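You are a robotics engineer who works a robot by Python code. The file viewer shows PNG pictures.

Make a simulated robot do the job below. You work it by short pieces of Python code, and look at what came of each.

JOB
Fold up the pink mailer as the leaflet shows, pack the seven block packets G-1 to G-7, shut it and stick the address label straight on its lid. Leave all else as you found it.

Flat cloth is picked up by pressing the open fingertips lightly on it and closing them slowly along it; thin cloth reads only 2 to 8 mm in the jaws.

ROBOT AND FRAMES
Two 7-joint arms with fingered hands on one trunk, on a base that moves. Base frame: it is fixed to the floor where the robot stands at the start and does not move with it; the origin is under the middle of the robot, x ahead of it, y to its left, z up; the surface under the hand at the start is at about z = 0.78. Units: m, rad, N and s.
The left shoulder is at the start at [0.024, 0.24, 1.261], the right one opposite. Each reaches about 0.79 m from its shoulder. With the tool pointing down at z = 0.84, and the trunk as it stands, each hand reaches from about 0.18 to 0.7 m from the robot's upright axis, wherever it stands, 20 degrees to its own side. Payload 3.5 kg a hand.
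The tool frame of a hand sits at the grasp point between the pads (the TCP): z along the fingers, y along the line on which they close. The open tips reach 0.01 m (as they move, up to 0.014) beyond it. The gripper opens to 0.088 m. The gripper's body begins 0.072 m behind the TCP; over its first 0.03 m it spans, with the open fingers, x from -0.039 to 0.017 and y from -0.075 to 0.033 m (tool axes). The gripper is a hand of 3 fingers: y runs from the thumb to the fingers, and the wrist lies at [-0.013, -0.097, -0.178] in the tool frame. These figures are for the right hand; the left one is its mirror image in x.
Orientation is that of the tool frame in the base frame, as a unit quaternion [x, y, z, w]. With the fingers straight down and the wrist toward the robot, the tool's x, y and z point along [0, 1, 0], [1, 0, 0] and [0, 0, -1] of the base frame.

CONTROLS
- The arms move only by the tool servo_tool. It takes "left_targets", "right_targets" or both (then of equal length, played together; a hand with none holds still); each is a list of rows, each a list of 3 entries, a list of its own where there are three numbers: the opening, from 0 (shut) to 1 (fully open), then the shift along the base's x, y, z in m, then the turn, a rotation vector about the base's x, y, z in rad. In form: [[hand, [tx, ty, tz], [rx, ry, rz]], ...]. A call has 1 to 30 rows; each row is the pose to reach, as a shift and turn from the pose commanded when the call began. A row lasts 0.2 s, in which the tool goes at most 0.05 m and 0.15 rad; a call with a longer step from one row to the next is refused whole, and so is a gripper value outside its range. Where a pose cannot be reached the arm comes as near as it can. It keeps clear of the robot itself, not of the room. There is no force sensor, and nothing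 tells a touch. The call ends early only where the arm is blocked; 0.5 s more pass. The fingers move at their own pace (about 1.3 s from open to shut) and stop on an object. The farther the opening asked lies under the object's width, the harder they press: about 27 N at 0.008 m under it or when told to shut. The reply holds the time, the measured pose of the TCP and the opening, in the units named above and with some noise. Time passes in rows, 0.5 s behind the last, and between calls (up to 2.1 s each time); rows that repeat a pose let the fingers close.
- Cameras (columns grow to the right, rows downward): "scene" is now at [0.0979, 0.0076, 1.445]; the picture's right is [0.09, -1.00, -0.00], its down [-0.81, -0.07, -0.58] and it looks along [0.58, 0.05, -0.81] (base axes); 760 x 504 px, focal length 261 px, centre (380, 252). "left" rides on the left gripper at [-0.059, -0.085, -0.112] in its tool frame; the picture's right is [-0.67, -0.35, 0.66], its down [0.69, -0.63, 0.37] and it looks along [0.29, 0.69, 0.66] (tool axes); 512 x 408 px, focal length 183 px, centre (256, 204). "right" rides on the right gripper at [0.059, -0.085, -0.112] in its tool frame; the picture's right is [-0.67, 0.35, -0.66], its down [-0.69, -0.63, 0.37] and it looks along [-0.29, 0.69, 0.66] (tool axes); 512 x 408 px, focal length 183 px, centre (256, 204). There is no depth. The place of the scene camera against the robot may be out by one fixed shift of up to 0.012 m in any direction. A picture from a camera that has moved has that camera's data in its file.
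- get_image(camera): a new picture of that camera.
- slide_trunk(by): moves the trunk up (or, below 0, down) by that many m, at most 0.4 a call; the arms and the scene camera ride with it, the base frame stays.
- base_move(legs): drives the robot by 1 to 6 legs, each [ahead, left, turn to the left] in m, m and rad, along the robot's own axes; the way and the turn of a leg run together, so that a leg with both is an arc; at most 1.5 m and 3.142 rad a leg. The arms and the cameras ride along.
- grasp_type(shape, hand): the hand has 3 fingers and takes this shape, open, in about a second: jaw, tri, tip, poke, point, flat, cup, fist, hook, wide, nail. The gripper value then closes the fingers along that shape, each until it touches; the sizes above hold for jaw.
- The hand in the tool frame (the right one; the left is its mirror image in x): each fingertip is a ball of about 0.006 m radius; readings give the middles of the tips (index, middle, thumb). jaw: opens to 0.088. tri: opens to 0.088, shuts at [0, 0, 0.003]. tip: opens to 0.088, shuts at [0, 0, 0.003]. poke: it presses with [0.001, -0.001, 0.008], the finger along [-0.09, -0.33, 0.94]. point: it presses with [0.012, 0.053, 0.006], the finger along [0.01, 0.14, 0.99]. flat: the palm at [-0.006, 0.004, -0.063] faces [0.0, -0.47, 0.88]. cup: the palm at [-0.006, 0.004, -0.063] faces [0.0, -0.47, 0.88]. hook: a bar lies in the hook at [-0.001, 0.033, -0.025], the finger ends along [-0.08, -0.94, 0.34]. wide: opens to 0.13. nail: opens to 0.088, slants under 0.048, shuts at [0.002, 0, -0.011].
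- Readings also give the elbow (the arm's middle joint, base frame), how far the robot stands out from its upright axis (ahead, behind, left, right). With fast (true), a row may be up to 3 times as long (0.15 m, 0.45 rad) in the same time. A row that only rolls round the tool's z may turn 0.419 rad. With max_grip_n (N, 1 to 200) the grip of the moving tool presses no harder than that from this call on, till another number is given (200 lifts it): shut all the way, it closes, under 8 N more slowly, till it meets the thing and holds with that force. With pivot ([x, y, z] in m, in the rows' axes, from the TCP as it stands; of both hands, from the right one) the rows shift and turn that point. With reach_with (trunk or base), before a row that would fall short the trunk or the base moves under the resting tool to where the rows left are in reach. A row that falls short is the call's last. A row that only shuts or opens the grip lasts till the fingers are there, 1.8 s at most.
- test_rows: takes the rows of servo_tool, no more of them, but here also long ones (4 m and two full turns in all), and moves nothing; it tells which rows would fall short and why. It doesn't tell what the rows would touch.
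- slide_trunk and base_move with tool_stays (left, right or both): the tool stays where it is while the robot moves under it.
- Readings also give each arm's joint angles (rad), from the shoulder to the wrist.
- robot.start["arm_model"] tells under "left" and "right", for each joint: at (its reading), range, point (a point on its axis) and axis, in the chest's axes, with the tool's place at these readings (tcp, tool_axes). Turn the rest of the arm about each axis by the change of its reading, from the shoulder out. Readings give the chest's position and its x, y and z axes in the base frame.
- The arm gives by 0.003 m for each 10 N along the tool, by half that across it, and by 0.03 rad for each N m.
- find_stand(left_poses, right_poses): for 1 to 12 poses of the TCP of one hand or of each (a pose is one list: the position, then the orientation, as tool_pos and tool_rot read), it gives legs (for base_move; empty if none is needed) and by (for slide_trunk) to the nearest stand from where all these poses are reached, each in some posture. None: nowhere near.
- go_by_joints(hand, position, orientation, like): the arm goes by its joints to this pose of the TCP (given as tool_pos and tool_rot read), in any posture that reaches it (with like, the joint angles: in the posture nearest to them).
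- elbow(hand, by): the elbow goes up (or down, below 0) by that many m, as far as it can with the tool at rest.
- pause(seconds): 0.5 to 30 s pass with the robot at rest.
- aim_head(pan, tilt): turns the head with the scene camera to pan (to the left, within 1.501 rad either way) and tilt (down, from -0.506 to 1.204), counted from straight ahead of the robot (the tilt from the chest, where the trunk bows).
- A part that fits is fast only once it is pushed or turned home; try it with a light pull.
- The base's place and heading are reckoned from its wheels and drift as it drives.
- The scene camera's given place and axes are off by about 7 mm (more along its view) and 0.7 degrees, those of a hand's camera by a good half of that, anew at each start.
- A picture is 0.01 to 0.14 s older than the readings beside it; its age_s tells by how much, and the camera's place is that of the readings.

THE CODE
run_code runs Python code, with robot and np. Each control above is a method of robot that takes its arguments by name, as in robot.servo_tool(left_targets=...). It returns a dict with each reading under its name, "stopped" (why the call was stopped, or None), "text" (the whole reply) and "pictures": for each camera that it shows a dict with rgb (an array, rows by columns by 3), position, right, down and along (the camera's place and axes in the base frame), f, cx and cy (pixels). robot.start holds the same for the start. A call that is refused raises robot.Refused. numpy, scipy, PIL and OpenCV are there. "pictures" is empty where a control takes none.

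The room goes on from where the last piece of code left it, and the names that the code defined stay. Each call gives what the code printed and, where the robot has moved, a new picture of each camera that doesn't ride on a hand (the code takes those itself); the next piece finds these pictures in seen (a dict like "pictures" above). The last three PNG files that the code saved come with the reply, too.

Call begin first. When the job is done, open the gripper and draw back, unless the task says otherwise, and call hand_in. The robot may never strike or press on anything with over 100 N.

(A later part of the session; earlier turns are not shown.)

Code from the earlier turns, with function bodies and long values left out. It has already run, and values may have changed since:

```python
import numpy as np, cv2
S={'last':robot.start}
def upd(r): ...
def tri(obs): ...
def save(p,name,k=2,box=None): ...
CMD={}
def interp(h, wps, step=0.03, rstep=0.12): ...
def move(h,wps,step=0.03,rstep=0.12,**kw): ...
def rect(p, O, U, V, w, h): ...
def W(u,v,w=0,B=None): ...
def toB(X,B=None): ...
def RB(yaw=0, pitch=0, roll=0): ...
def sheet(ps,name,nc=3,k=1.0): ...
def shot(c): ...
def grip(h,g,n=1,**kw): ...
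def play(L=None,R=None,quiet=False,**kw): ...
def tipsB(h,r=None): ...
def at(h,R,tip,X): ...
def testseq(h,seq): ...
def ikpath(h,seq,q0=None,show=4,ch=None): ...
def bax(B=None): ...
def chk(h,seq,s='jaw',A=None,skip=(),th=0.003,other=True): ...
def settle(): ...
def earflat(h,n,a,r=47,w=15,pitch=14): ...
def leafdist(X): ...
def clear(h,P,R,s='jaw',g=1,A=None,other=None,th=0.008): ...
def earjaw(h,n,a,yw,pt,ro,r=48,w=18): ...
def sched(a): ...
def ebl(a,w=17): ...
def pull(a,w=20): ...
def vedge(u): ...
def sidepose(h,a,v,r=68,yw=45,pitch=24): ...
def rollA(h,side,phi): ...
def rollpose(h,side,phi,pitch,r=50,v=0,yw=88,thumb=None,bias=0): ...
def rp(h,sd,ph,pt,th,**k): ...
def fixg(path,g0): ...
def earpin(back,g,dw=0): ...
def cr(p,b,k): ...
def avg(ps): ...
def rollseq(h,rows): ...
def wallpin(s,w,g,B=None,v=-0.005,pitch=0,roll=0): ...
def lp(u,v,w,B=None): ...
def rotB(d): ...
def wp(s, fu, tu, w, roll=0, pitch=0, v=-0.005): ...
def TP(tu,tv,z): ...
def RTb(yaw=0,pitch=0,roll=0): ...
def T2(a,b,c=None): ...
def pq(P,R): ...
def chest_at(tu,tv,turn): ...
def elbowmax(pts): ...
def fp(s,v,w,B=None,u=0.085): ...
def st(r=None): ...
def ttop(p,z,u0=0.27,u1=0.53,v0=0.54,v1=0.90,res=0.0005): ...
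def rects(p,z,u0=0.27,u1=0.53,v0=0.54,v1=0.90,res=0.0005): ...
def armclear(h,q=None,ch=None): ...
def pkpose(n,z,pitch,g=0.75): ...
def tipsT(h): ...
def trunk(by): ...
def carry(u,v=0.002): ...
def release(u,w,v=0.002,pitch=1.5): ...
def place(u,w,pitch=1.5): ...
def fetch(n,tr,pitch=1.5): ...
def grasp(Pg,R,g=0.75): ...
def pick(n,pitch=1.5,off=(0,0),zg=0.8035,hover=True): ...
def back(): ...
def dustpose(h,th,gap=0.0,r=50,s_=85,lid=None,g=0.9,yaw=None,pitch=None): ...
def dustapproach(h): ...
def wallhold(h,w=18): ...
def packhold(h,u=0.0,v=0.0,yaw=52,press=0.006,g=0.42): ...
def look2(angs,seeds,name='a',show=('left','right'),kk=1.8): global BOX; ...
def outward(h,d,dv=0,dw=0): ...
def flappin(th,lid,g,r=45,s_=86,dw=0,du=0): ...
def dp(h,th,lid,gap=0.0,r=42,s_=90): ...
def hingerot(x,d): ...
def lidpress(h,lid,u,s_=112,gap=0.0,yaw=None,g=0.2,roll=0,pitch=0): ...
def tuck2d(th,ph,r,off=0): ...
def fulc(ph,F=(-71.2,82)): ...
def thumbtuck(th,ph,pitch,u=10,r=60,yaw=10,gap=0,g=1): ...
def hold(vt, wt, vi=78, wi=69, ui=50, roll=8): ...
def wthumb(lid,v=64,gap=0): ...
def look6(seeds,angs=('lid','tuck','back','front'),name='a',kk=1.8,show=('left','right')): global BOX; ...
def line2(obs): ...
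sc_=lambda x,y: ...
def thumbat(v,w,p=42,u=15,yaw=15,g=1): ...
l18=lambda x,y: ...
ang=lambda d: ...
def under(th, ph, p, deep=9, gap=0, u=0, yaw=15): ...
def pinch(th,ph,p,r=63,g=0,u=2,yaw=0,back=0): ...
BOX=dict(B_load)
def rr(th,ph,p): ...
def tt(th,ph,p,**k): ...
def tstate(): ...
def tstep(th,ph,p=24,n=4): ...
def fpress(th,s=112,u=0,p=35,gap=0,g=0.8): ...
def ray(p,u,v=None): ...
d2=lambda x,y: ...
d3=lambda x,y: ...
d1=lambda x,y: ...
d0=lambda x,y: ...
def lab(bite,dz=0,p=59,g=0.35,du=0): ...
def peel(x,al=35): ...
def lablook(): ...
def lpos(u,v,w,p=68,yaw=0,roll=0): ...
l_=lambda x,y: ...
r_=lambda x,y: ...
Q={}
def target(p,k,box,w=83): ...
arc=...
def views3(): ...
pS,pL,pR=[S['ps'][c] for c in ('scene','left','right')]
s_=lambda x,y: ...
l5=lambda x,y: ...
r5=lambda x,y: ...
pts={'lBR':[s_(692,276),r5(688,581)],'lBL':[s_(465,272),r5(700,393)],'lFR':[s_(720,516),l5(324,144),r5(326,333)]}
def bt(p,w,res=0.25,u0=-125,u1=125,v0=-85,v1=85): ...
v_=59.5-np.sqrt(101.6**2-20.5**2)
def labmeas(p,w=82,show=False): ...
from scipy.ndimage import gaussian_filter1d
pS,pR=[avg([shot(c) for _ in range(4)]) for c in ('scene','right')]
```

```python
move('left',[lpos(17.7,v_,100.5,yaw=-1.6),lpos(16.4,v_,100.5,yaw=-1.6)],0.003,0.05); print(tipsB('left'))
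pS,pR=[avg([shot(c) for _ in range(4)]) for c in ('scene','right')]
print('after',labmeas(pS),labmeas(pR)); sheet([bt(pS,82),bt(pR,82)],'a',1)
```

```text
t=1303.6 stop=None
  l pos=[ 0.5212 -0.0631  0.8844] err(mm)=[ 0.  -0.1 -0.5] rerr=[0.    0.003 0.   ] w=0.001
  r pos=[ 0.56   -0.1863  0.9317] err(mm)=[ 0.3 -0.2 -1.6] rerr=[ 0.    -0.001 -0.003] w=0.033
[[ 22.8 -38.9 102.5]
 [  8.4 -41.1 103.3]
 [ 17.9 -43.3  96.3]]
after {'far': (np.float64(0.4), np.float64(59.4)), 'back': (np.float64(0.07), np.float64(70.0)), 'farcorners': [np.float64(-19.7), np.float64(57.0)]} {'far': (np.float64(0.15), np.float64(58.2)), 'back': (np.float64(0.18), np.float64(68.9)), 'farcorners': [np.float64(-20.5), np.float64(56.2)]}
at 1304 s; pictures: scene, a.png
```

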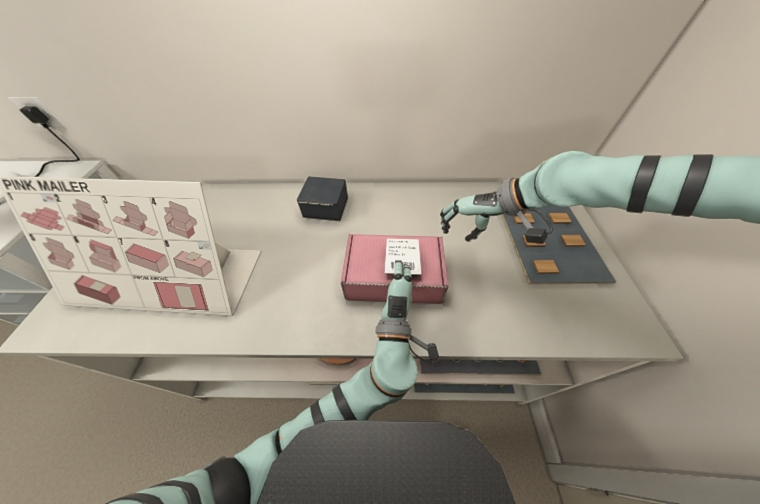

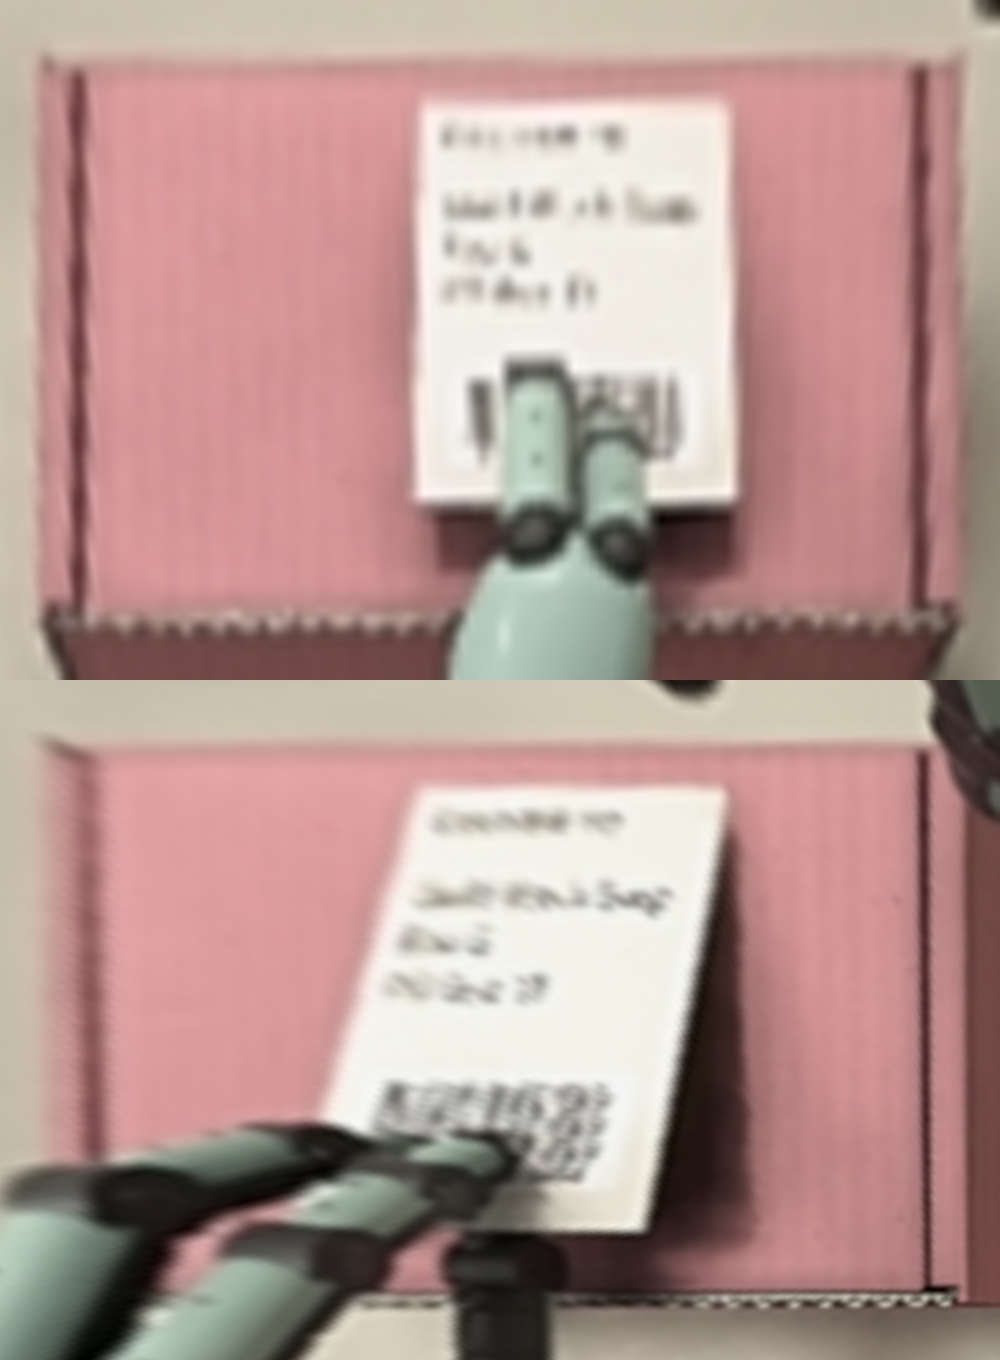

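```python
def rpress(u,v,w,yaw=84,p=0,g=0.35):
    R=RB(yaw,p); return at('right',R,(-1,0,3),W(u/1000,v/1000,w/1000)),R,g
sr=interp('right',[rpress(70,44,130,76,5),rpress(18,48,115),rpress(18,48,96)],0.02,0.08)
print(chk('right',sr,th=0.03)); q=ikpath('right',sr+[rpress(18,48,84)]); print(armclear('right',q))
if testseq('right',sr+[rpress(18,48,84)]):
    play(R=sr); st(); print(tipsB('right'),tipsB('left'))
    pS,pR=shot('scene'),shot('right'); save(pR,'a',2.5); sheet([cr(pS,(320,200,480,330),7)],'c',1)
```

```text
{'back:middle_tip': (12, 7), 'lid:index_tip': (6, 7), 'lid:middle_tip': (6, 7), 'lid:thumb_tip': (7, 7), 'back:index_tip': (23, 7), 'back:middle': (20, 7), 'back:thumb_tip': (23, 7), 'lid:index': (21, 7), 'lid:middle': (18, 7), 'lid:thumb': (21, 7)}
   0 [ 1.51  1.15 -1.61  1.72  2.23 -0.56 -0.5 ] err 0.0 elbow [0.373 0.368 1.2  ] wrist [0.185 0.558 1.093]
   2 [ 1.52  1.02 -1.59  1.61  2.27 -0.63 -0.53] err 0.0 elbow [0.345 0.39  1.188] wrist [0.153 0.58  1.088]
   5 [ 1.54  0.82 -1.59  1.42  2.32 -0.77 -0.56] err 0.0 elbow [0.291 0.42  1.176] wrist [0.094 0.606 1.081]
   8 [ 1.5   0.71 -1.59  1.31  2.32 -0.79 -0.62] err 0.2 elbow [0.265 0.428 1.151] wrist [0.072 0.613 1.048]
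   max err mm 0.2
{'leaf': np.float64(0.422), 'table': np.float64(0.212), 'wall': np.float64(0.232)}
test right : every row is in reach
t=1305.7 stop=None
  l pos=[ 0.5213 -0.063   0.8847] err(mm)=[ 0.1 -0.  -0.2] rerr=[0.    0.003 0.   ] w=0.001
  r pos=[ 0.6091 -0.0838  0.8823] err(mm)=[ 0.1 -2.   0. ] rerr=[0.001 0.004 0.   ] w=0.032
   elbows [-0.289  0.159  0.864] [0.27  0.426 1.16 ] out [0.601, 0.241, 0.306, 0.411] chest [-0.059  0.078  1.167] qR [ 1.52  0.73 -1.58  1.34  2.32 -0.81 -0.59]
[[-1.1 44.5 96.6]
 [ 0.5 59.9 95.2]
 [41.8 44.9 97.2]] [[ 22.7 -38.8 102.8]
 [  8.2 -41.  103.6]
 [ 17.8 -43.3  96.6]]
at 1306 s; pictures: scene, a.png, c.png
```

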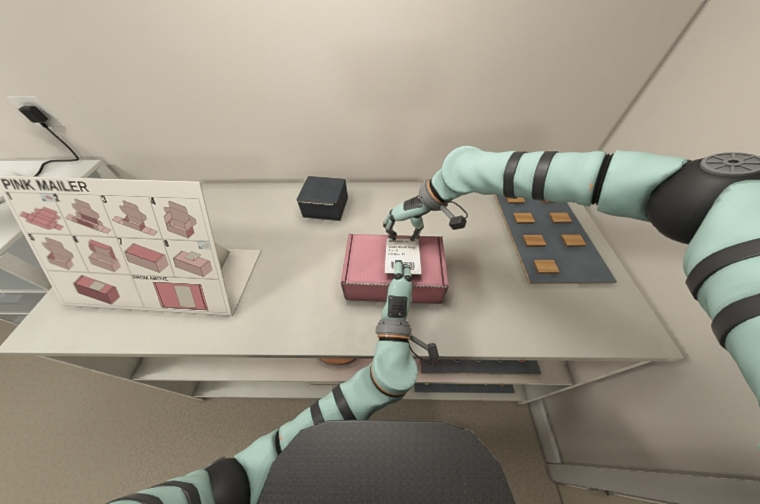

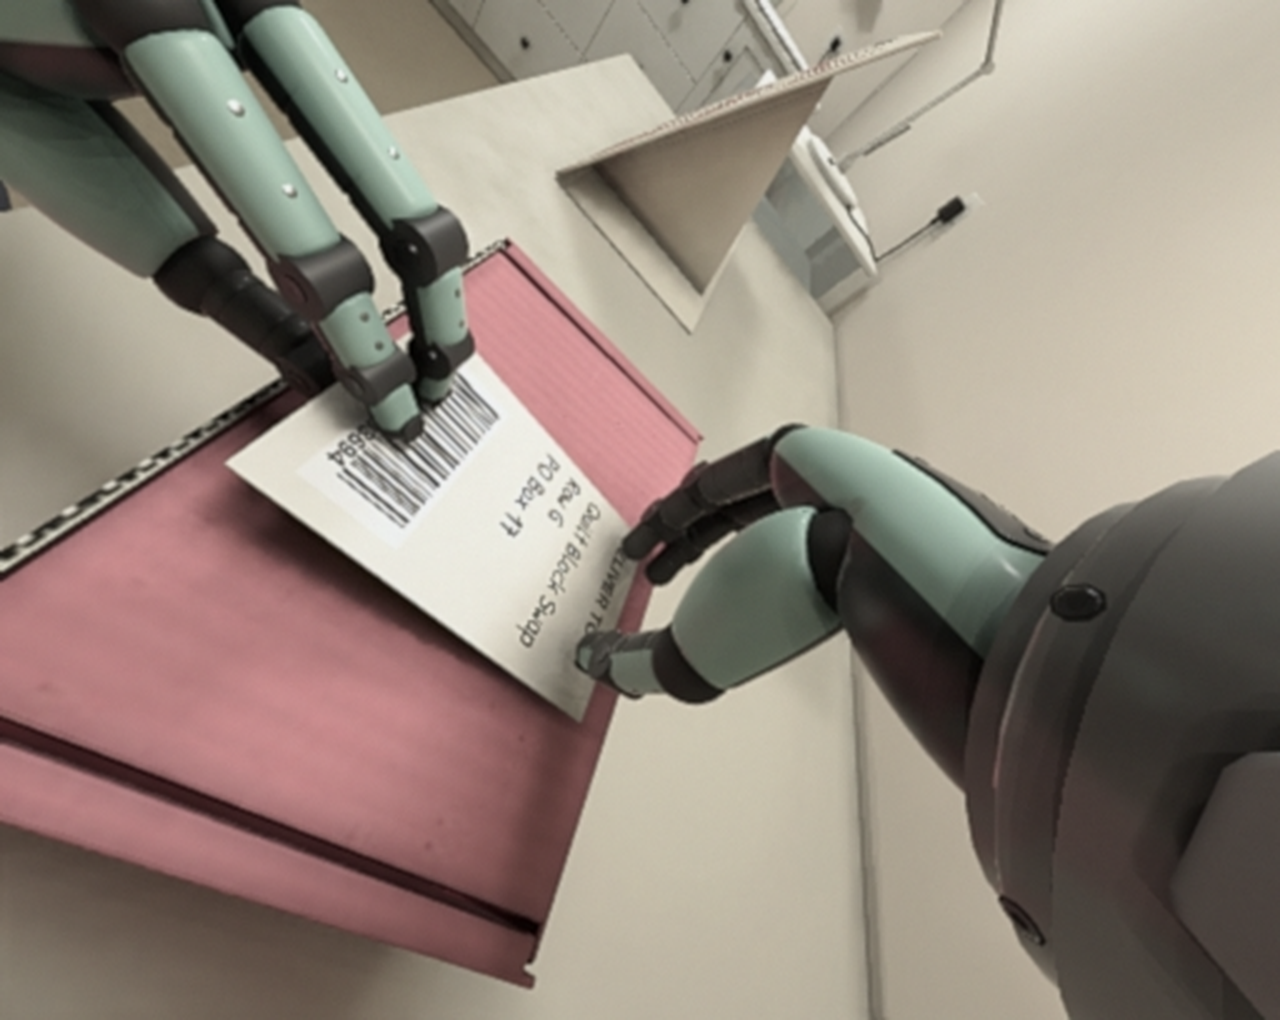

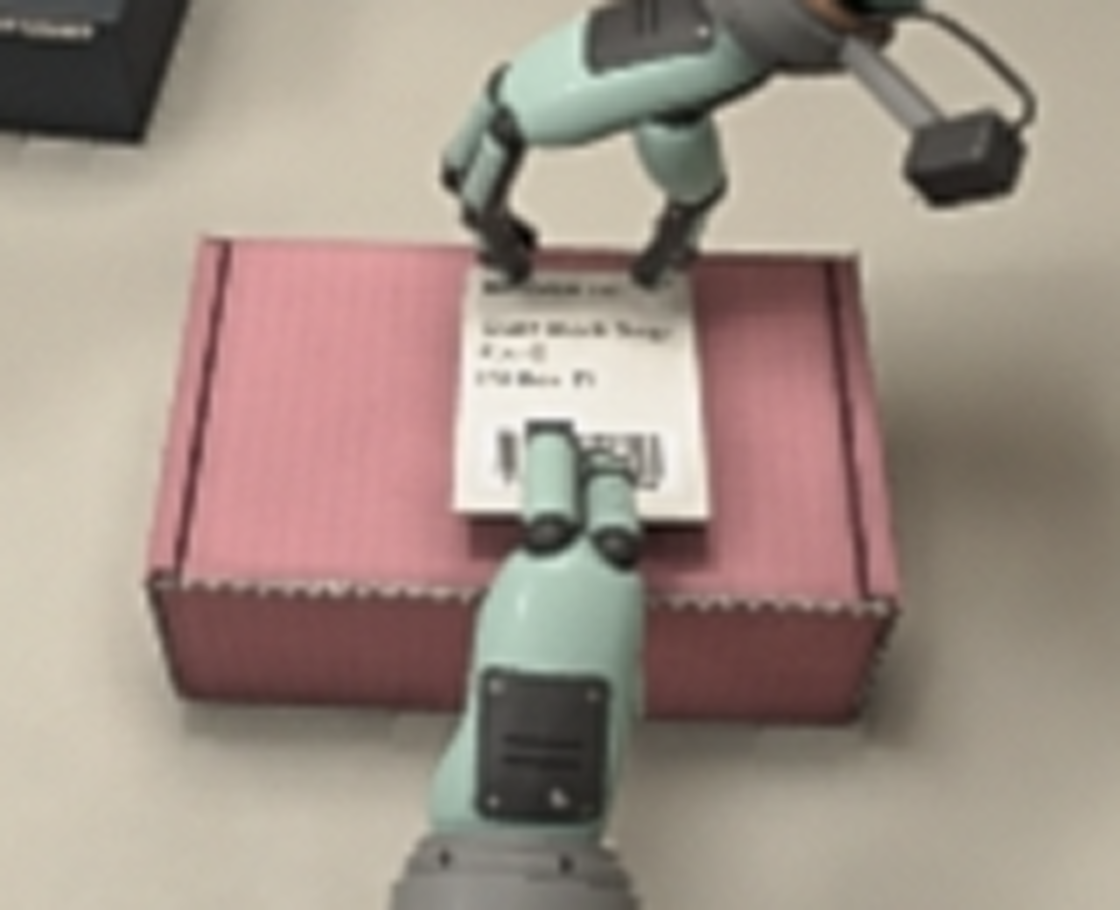

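```python
move('right',[rpress(16.5,43,93)],0.004,0.05,quiet=True)
for w in (89,86.5,84.5):
    r=move('right',[rpress(16.5,43,w)],0.002,0.05,quiet=True); T=tipsB('right'); print(w,T.round(1).tolist(),'zerr',round((r['right_tool_pos'][2]-CMD['right'][0][2])*1000,1),r['right_fingertips'])
pS,pR=shot('scene'),shot('right'); save(pR,'a',2.5); sheet([cr(pS,(320,200,480,330),7)],'c',1)
```

```text
89 [[-5.5, 39.8, 92.7], [-3.8, 55.2, 91.3], [37.5, 40.2, 93.3]] zerr 3.1 [[0.0052, 0.0205, 0.0024], [-0.0103, 0.0205, 0.0037], [0.0003, -0.0222, 0.0018]]
86.5 [[-6.4, 40.7, 91.4], [-3.9, 55.5, 91.8], [36.7, 41.2, 91.6]] zerr 6.0 [[0.0047, 0.0214, 0.0041], [-0.0103, 0.0205, 0.0037], [-0.0003, -0.0214, 0.0039]]
84.5 [[-6.6, 40.8, 91.3], [-4.1, 55.6, 91.7], [36.5, 41.2, 91.5]] zerr 7.9 [[0.0047, 0.0214, 0.0041], [-0.0103, 0.0205, 0.0037], [-0.0003, -0.0214, 0.0039]]
at 1308 s; pictures: scene, a.png, c.png
```

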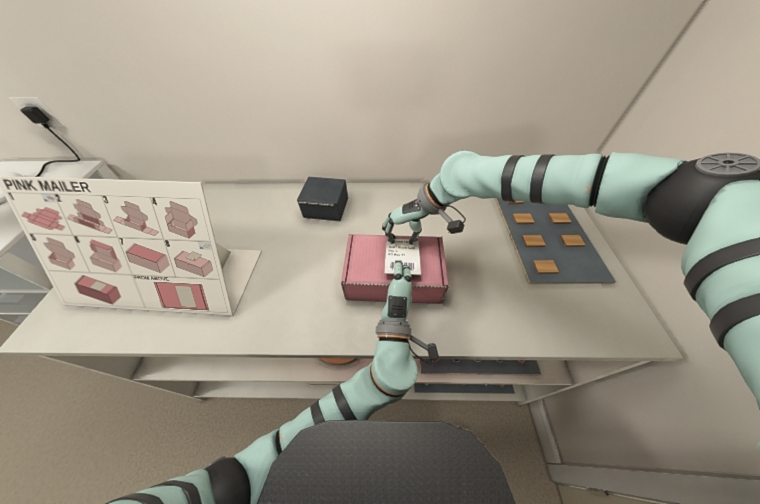

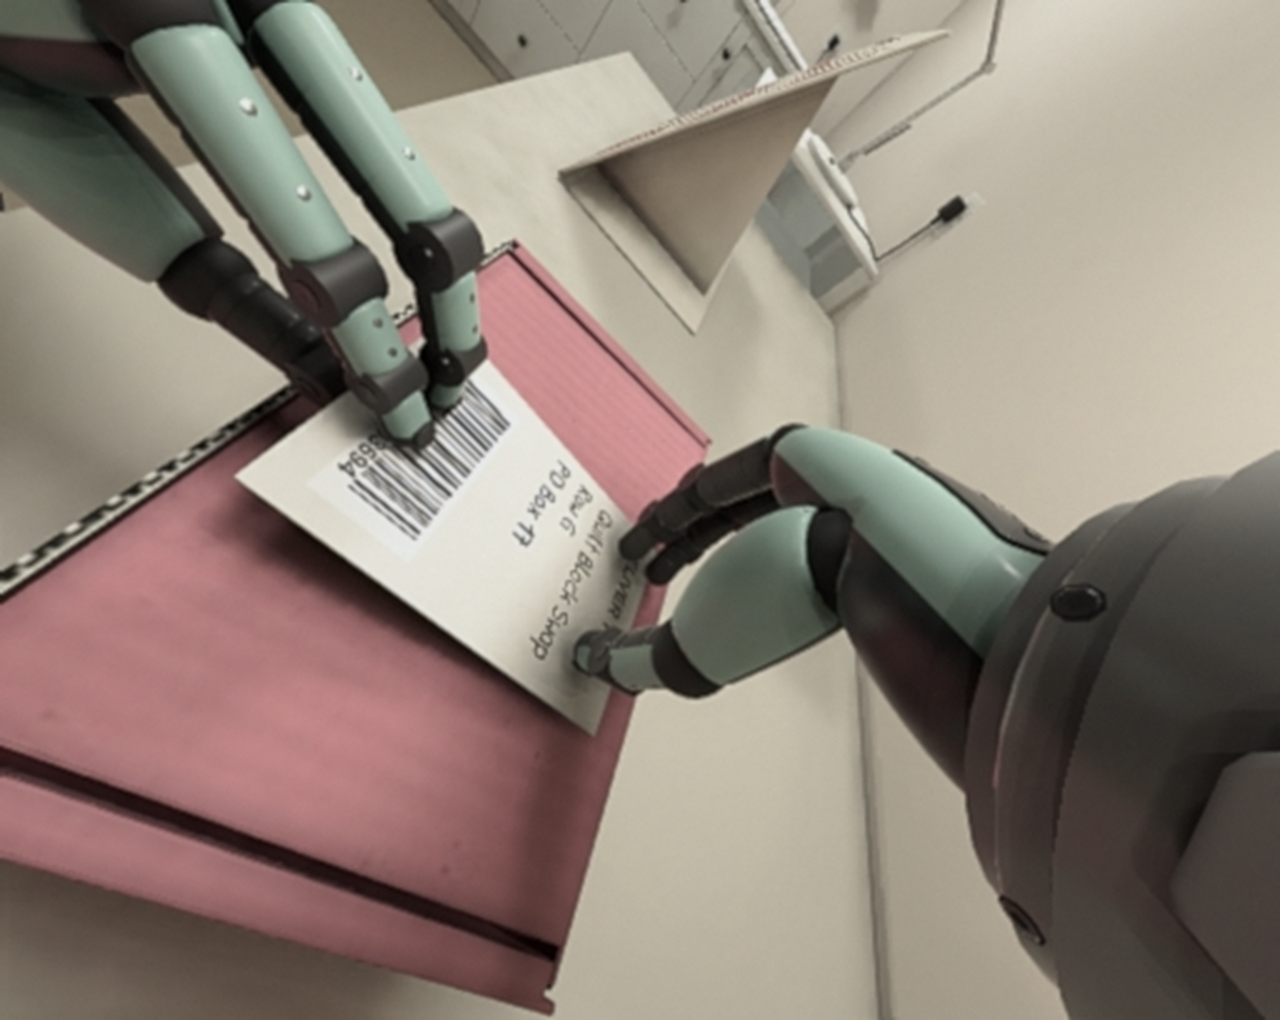

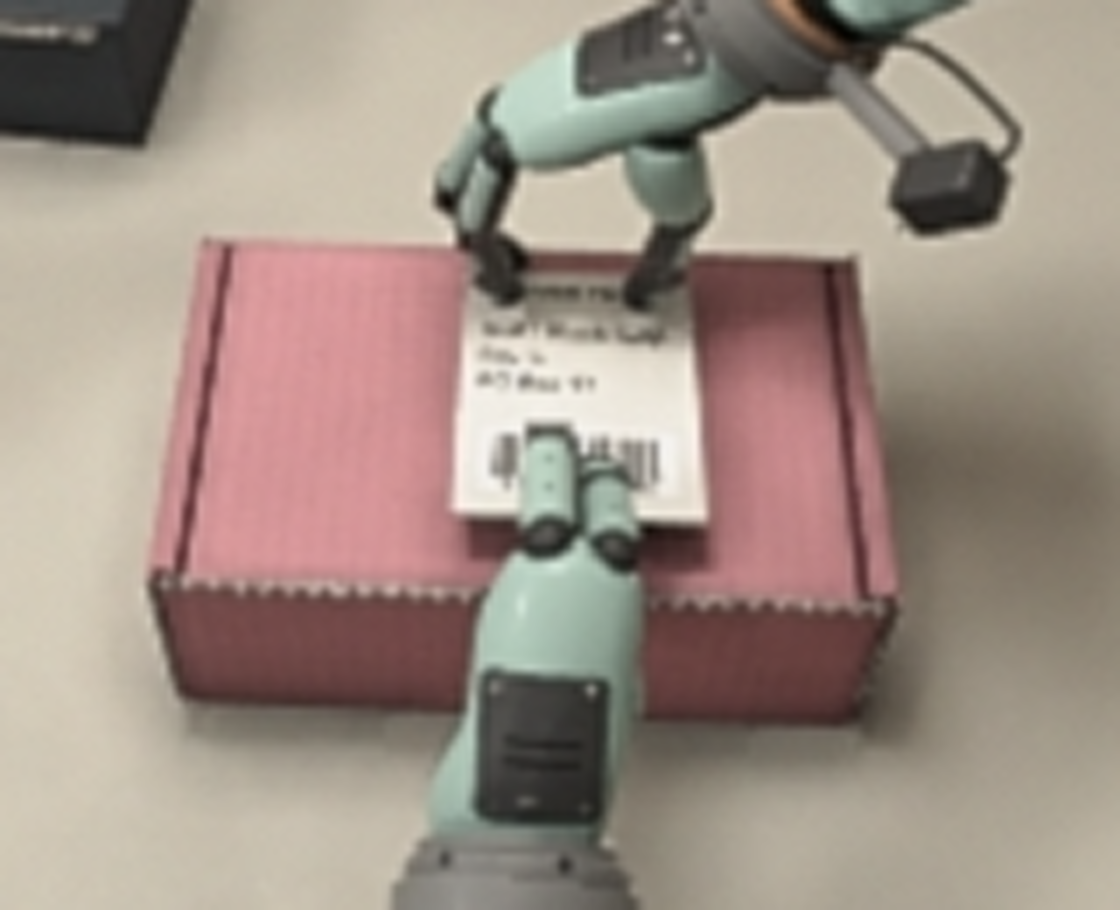

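```python
move('right',[rpress(16.5,43,87.5)],0.002,0.05,quiet=True)
P,R,g=CMD['left']; U,V,Z=bax()
move('left',[(P+0.0025*Z,R,0.14)],0.003,0.05,quiet=True,max_grip_n=20); r=grip('left',0.14,3); print(r['left_grip_width'],r['left_fingertips'],tipsB('left'))
pR=shot('right'); a=cr(pR,(40,60,300,320),3.5)
move('left',[(P+0.0025*Z-0.012*V,R,0.14),(P+0.004*Z-0.03*V,R,0.14),(P+0.012*Z-0.05*V,R,0.14)],0.004,0.05)
pS,pR=shot('scene'),shot('right'); sheet([a,cr(pR,(40,60,300,320),3.5)],'a',2); sheet([cr(pS,(320,200,480,330),7)],'c',1); save(shot('left'),'b',2)
```

```text
0.0164 [[-0.005, 0.012, 0.0033], [0.0087, 0.0121, 0.0031], [0.0, -0.0137, 0.0019]] [[ 20.8 -36.1 114.2]
 [  7.1 -35.9 114.3]
 [ 15.5 -46.9  90.9]]
t=1313.6 stop=None
  l pos=[ 0.4729 -0.0537  0.8957] err(mm)=[ 0.7 -0.9 -1.2] rerr=[0.    0.003 0.   ] w=0.0129
  r pos=[ 0.6028 -0.0788  0.8752] err(mm)=[-1.6  0.6  1.4] rerr=[ 0.     0.002 -0.004] w=0.03
at 1314 s; pictures: scene, a.png, c.png, b.png
```

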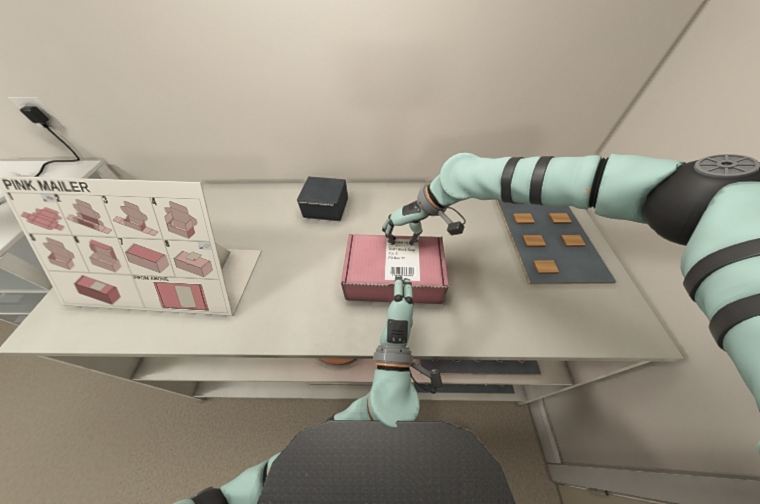

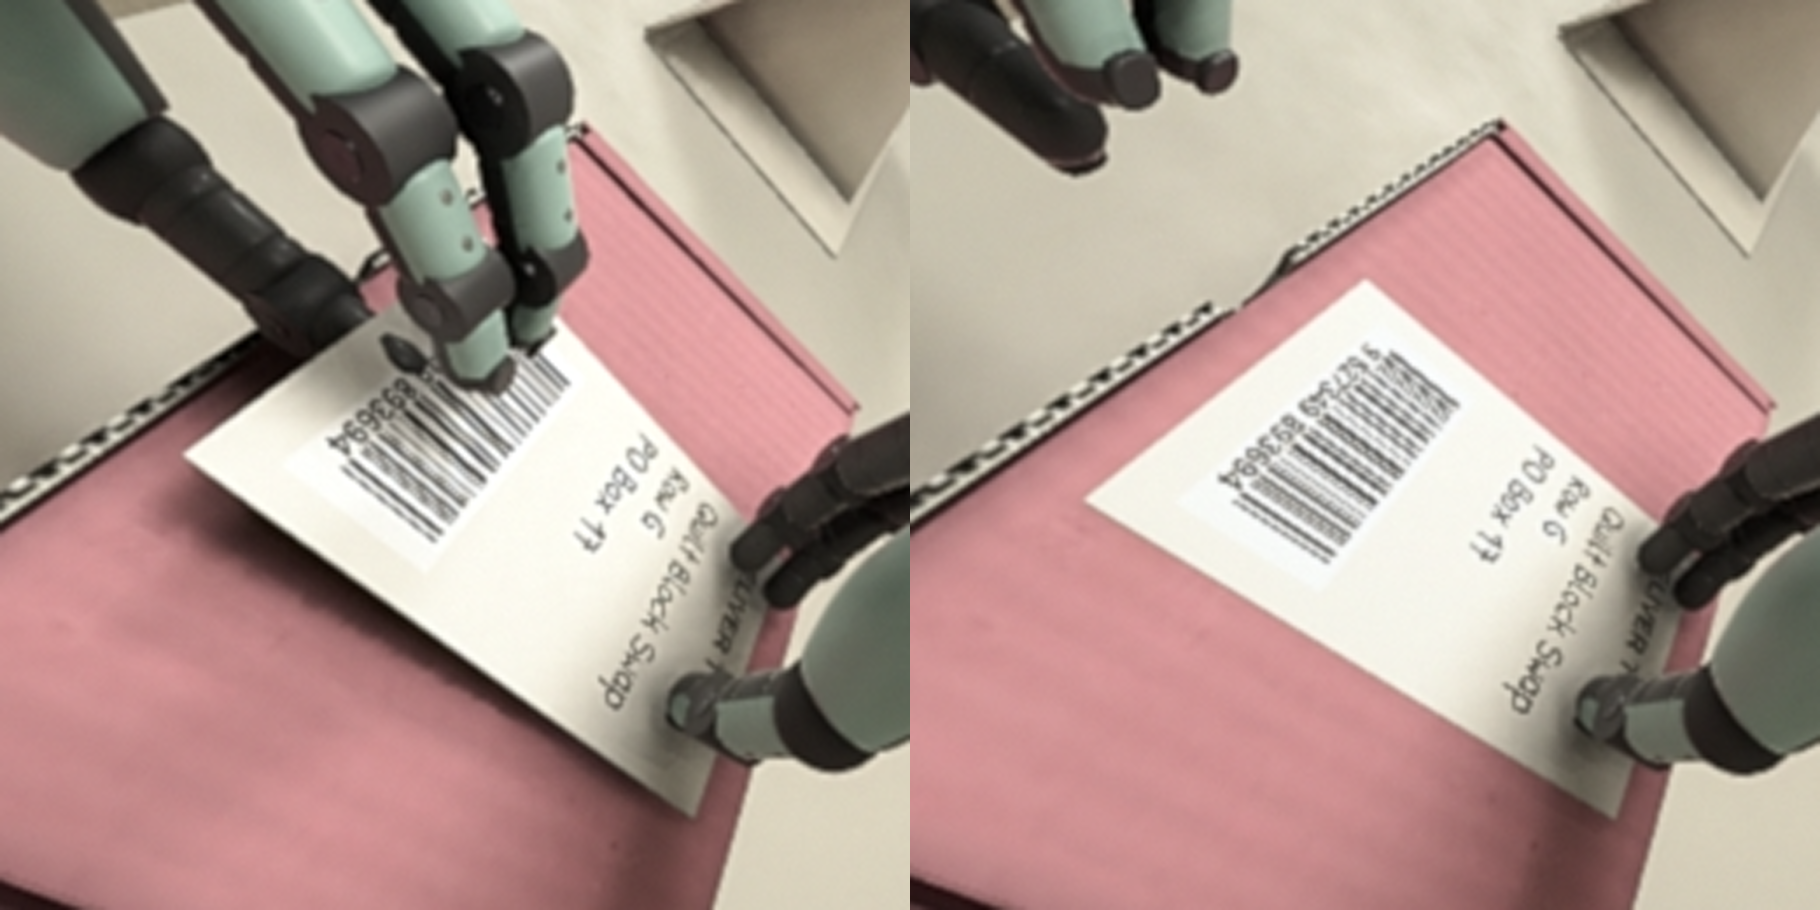

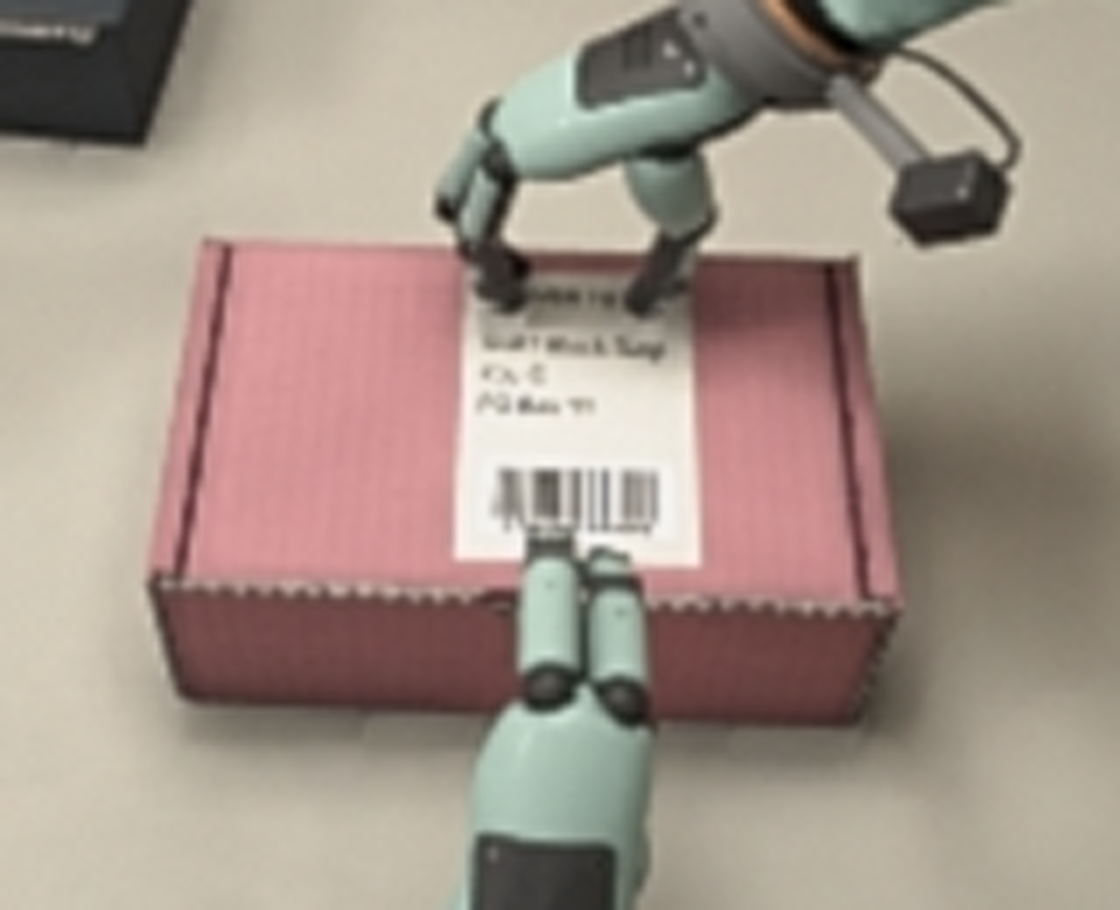

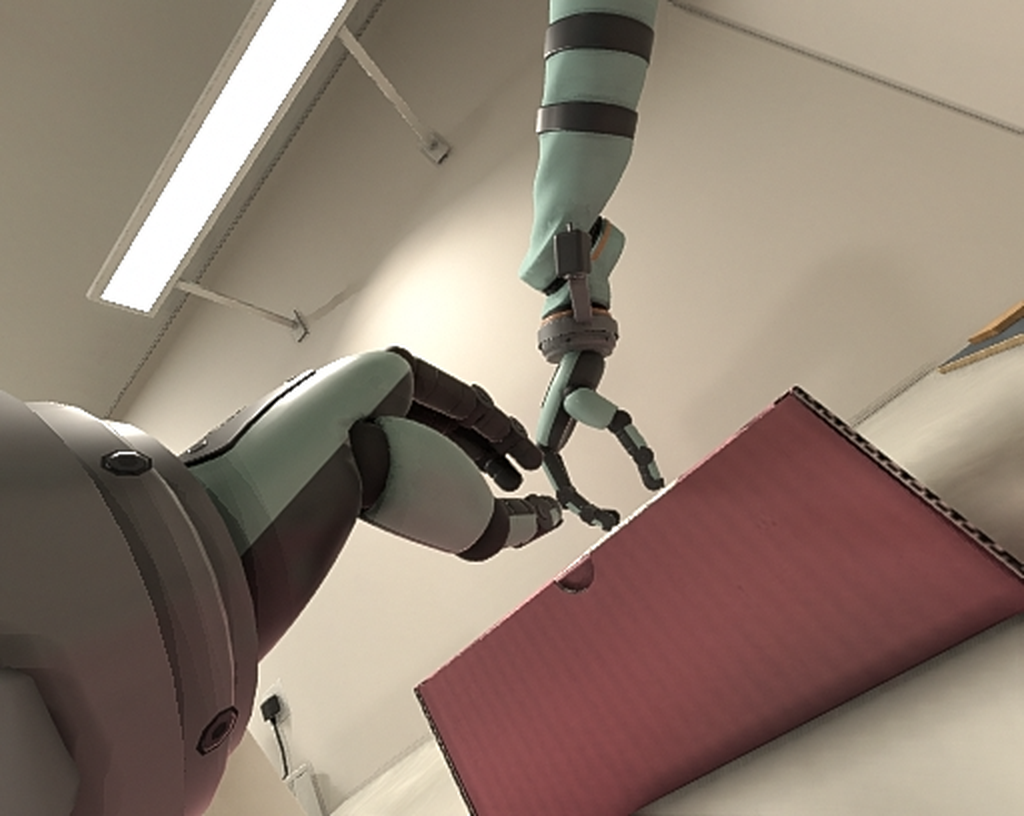

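```python
wps=[(W(-0.04,-0.105,0.145),RB(-3,62),0.4),(W(-0.15,-0.06,0.16),RB(-5,45),0.5),(W(-0.19,-0.01,0.16),RB(-10,22),0.5),(W(-0.17,0.01,0.15),RB(-50,10),0.5)]
sl=interp('left',wps,0.025,0.1); print(chk('left',sl,th=0.025)); q=ikpath('left',sl,show=8); print(armclear('left',q))
if testseq('left',sl):
    play(L=sl); st(); print(armclear('left'),np.round(S['last']['left_joint angles'],2)); save(shot('left'),'a',2.5)
```

```text
{}
   0 [ 0.07  0.13 -0.98  1.9  -1.39 -1.07  1.78] err 0.0 elbow [-0.316  0.115  0.863] wrist [-0.076  0.27   0.891]
   2 [ 0.01  0.22 -0.92  2.12 -1.2  -0.99  1.56] err 0.0 elbow [-0.344  0.097  0.866] wrist [-0.117  0.263  0.926]
   5 [ 0.04  0.34 -0.7   2.31 -0.62 -0.99  1.2 ] err 0.0 elbow [-0.383  0.11   0.874] wrist [-0.186  0.295  0.971]
   8 [ 0.16  0.48 -0.49  2.38 -0.01 -1.19  1.04] err 0.0 elbow [-0.426  0.153  0.892] wrist [-0.242  0.336  1.016]
   11 [ 0.34  0.55 -0.35  2.29  0.53 -1.46  0.99] err 0.0 elbow [-0.444  0.212  0.916] wrist [-0.271  0.392  1.059]
   14 [ 0.46  0.67 -0.32  2.18  0.89 -1.43  0.82] err 0.0 elbow [-0.47   0.244  0.948] wrist [-0.296  0.433  1.077]
   17 [ 0.56  0.77 -0.36  2.04  1.2  -1.32  0.53] err 0.0 elbow [-0.488  0.268  0.979] wrist [-0.313  0.47   1.085]
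   20 [ 0.69  0.8  -0.42  1.86  1.53 -1.33  0.21] err 0.0 elbow [-0.487  0.296  1.003] wrist [-0.322  0.514  1.092]
   max err mm 0.0
{'leaf': np.float64(0.093), 'table': np.float64(0.158), 'wall': np.float64(0.797)}
test left : every row is in reach
t=1319.0 stop=None
  l pos=[0.6111 0.1095 0.9336] err(mm)=[ 0.1 -0.2  0.3] rerr=[-0.003 -0.002  0.004] w=0.0425
  r pos=[ 0.6044 -0.0782  0.8747] err(mm)=[0.  1.2 0.9] rerr=[-0.002  0.002 -0.004] w=0.0301
   elbows [-0.49   0.293  1.003] [0.267 0.424 1.161] out [0.596, 0.241, 0.503, 0.408] chest [-0.062  0.078  1.168] qR [ 1.52  0.73 -1.61  1.35  2.31 -0.77 -0.6 ]
{'leaf': np.float64(0.095), 'table': np.float64(0.158), 'wall': np.float64(0.799)} [ 0.69  0.81 -0.42  1.88  1.52 -1.33  0.23]
at 1319 s; pictures: scene, a.png
```

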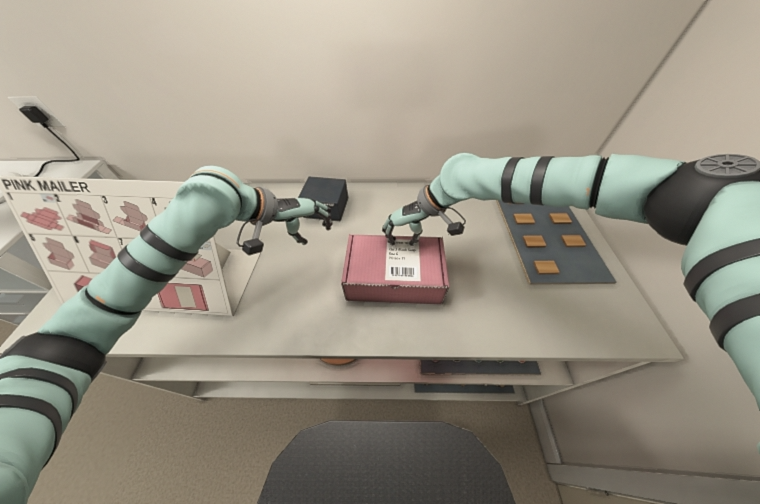

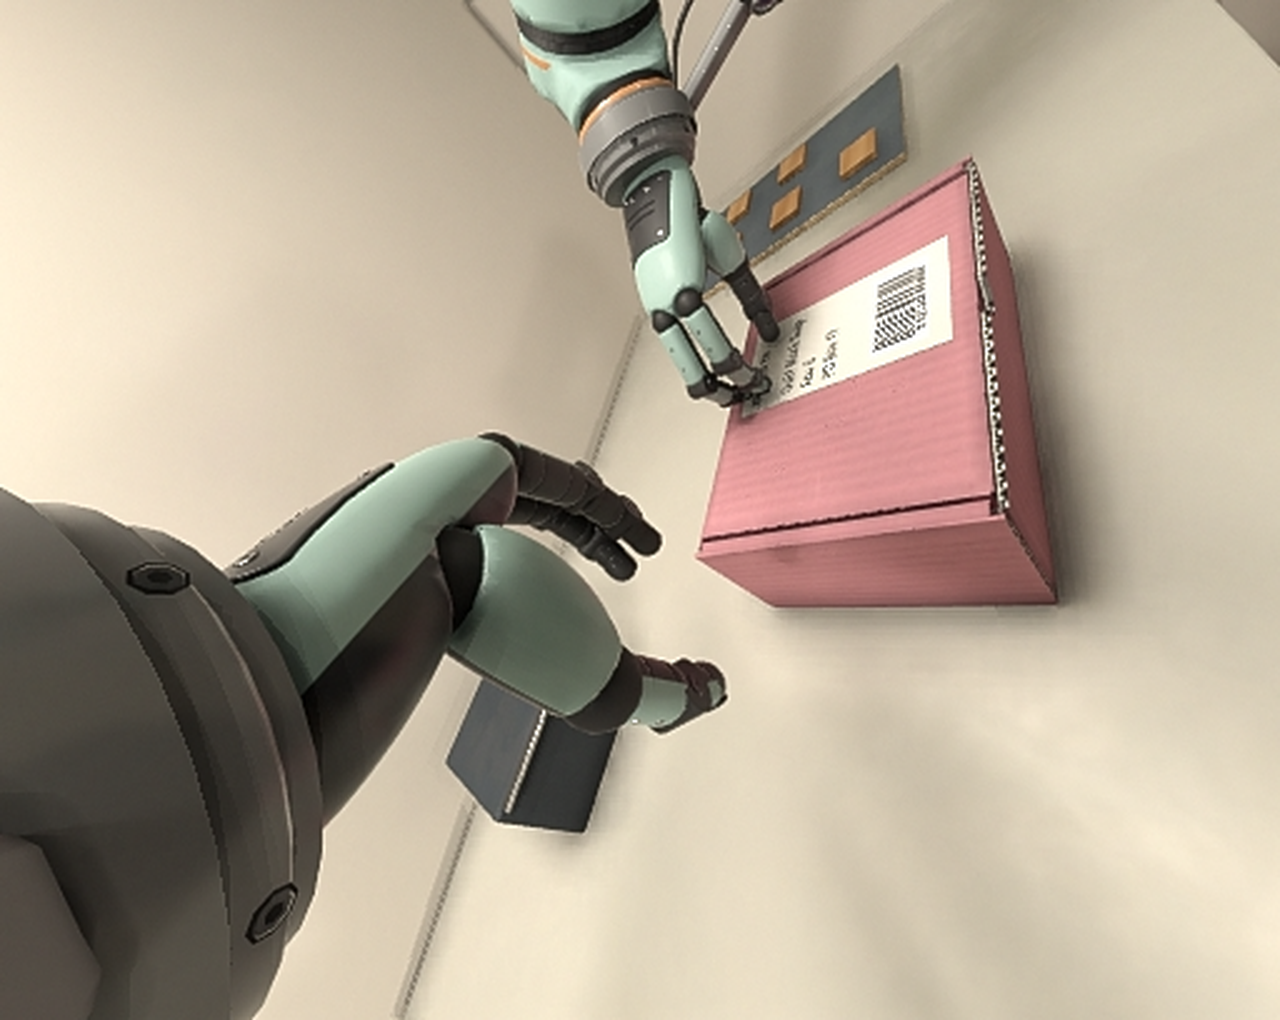

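```python
def zerr(r): return (r['right_tool_pos'][2]-CMD['right'][0][2])*1000
def pressrow(v,u=17.5,g=0.35,w0=86,wmin=76,want=3.2,first=False):
    if not first: move('right',[rpress(u,v,96,g=g,yaw=87),rpress(u,v,w0+3,g=g,yaw=87)],0.02,0.05,quiet=True)
    w=w0; log=[]
    while True:
        r=move('right',[rpress(u,v,w,g=g,yaw=84 if first else 87)],0.003,0.05,quiet=True); e=zerr(r); log.append((round(w,1),round(e,1)))
        if e>=want or w<=wmin: break
        w=max(wmin,w-min(2.5,max(1.0,want+0.5-e)))
    upd(robot.pause(seconds=0.5)); T=tipsB('right'); print('v',v,log,'tips',T.round().tolist())
    P,R,gg=CMD['right']; move('right',[(P+[0,0,0.004],R,g),(np.r_[P[:2],BOX['c'][2]+0.099],R,g)],0.02,0.05,quiet=True)
    return T[:,2].mean()
wc=pressrow(43,u=16.5,first=True,w0=85,wmin=81)
wc=pressrow(27,w0=wc-2,wmin=wc-7)
wc=pressrow(11,w0=wc-2,wmin=wc-7)
save(shot('left'),'a',2.5)
```

```text
v 43 [(85, np.float64(2.9)), (84.0, np.float64(2.4)), (np.float64(82.7), np.float64(3.5))] tips [[-5.0, 39.0, 86.0], [-4.0, 55.0, 86.0], [38.0, 41.0, 88.0]]
v 27 [(np.float64(84.6), np.float64(2.4)), (np.float64(83.3), np.float64(2.2)), (np.float64(81.8), np.float64(3.7))] tips [[-6.0, 24.0, 85.0], [-2.0, 38.0, 85.0], [40.0, 26.0, 86.0]]
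v 11 [(np.float64(83.4), np.float64(2.9)), (np.float64(82.4), np.float64(4.2))] tips [[-3.0, 4.0, 87.0], [-1.0, 18.0, 87.0], [40.0, 8.0, 88.0]]
at 1331 s; pictures: scene, a.png
```

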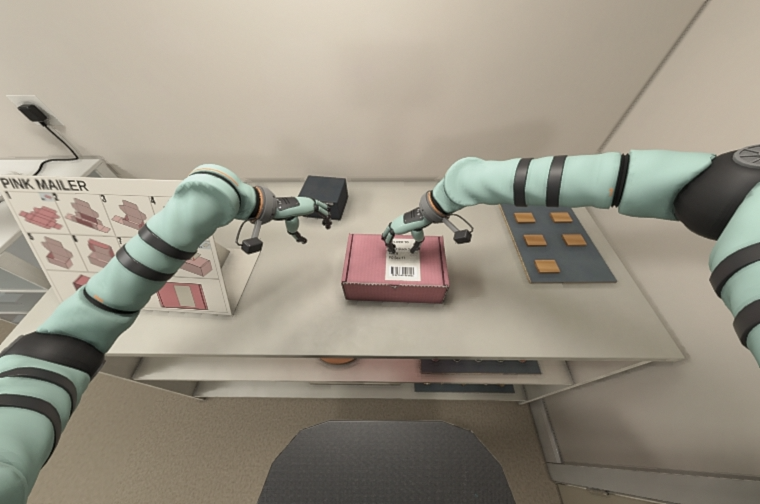

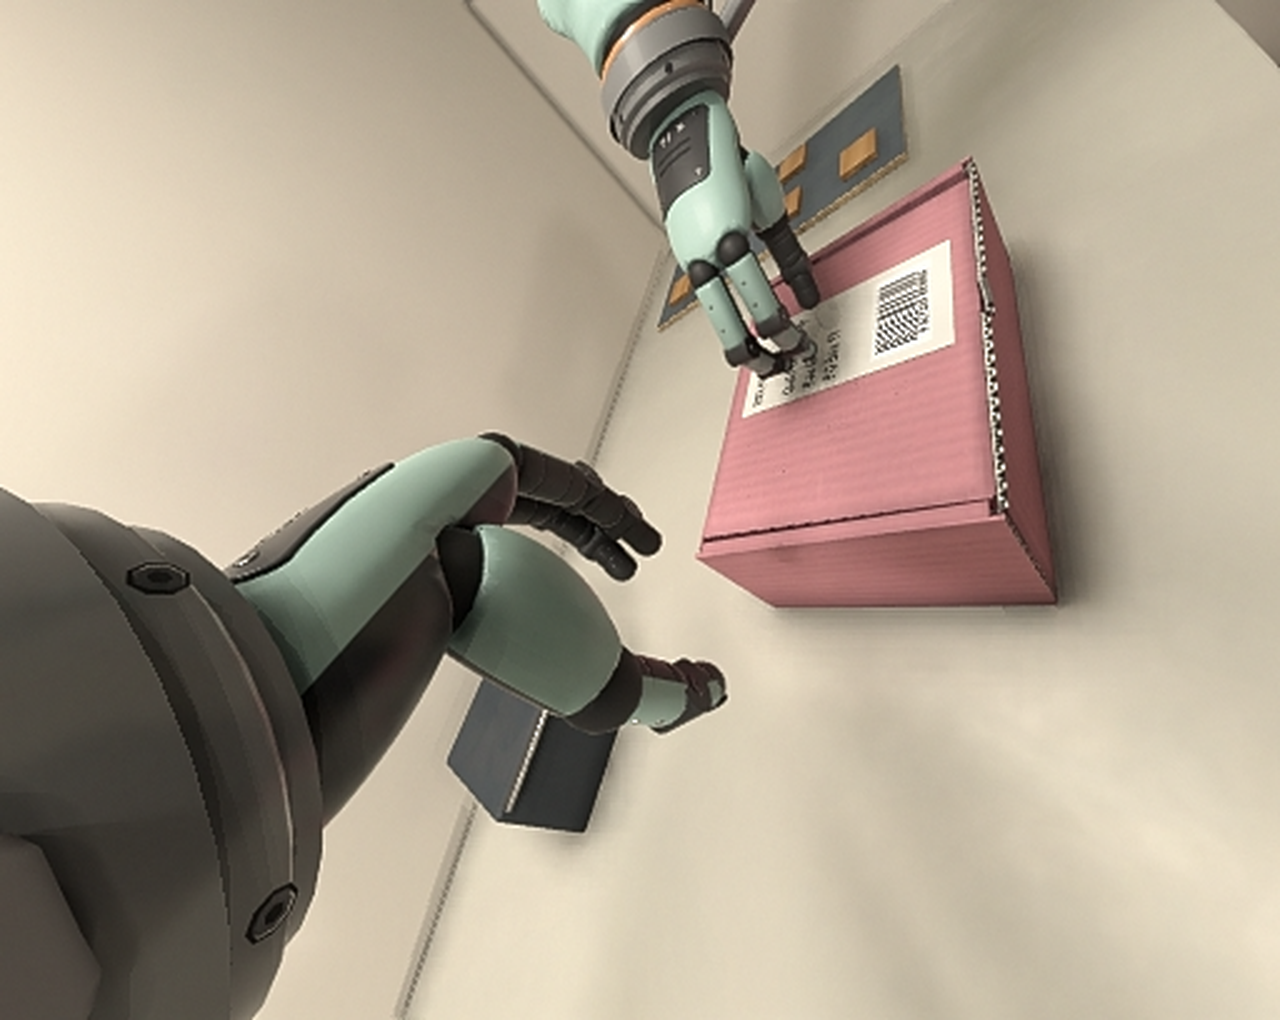

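```python
for v in (-4,-19,-33,-44):
    wc=pressrow(v,w0=wc-4,wmin=wc-9,want=4.5)
print(armclear('right'),np.round(S['last']['right_joint angles'],2))
save(shot('left'),'a',2.5)
```

```text
v -4 [(np.float64(83.4), np.float64(2.8)), (np.float64(81.2), np.float64(4.7))] tips [[-5.0, -8.0, 86.0], [-3.0, 5.0, 86.0], [39.0, -5.0, 88.0]]
v -19 [(np.float64(82.6), np.float64(2.7)), (np.float64(80.3), np.float64(4.6))] tips [[-4.0, -22.0, 85.0], [-2.0, -8.0, 85.0], [40.0, -21.0, 87.0]]
v -33 [(np.float64(81.7), np.float64(3.3)), (np.float64(80.0), np.float64(4.8))] tips [[-4.0, -37.0, 85.0], [-2.0, -24.0, 85.0], [40.0, -34.0, 86.0]]
v -44 [(np.float64(81.2), np.float64(3.0)), (np.float64(79.2), np.float64(4.7))] tips [[-4.0, -48.0, 84.0], [-3.0, -34.0, 84.0], [39.0, -45.0, 84.0]]
{'leaf': np.float64(0.429), 'table': np.float64(0.226), 'wall': np.float64(0.2)} [ 1.63  0.87 -1.76  1.78  2.06 -0.55 -0.37]
at 1344 s; pictures: scene, a.png
```

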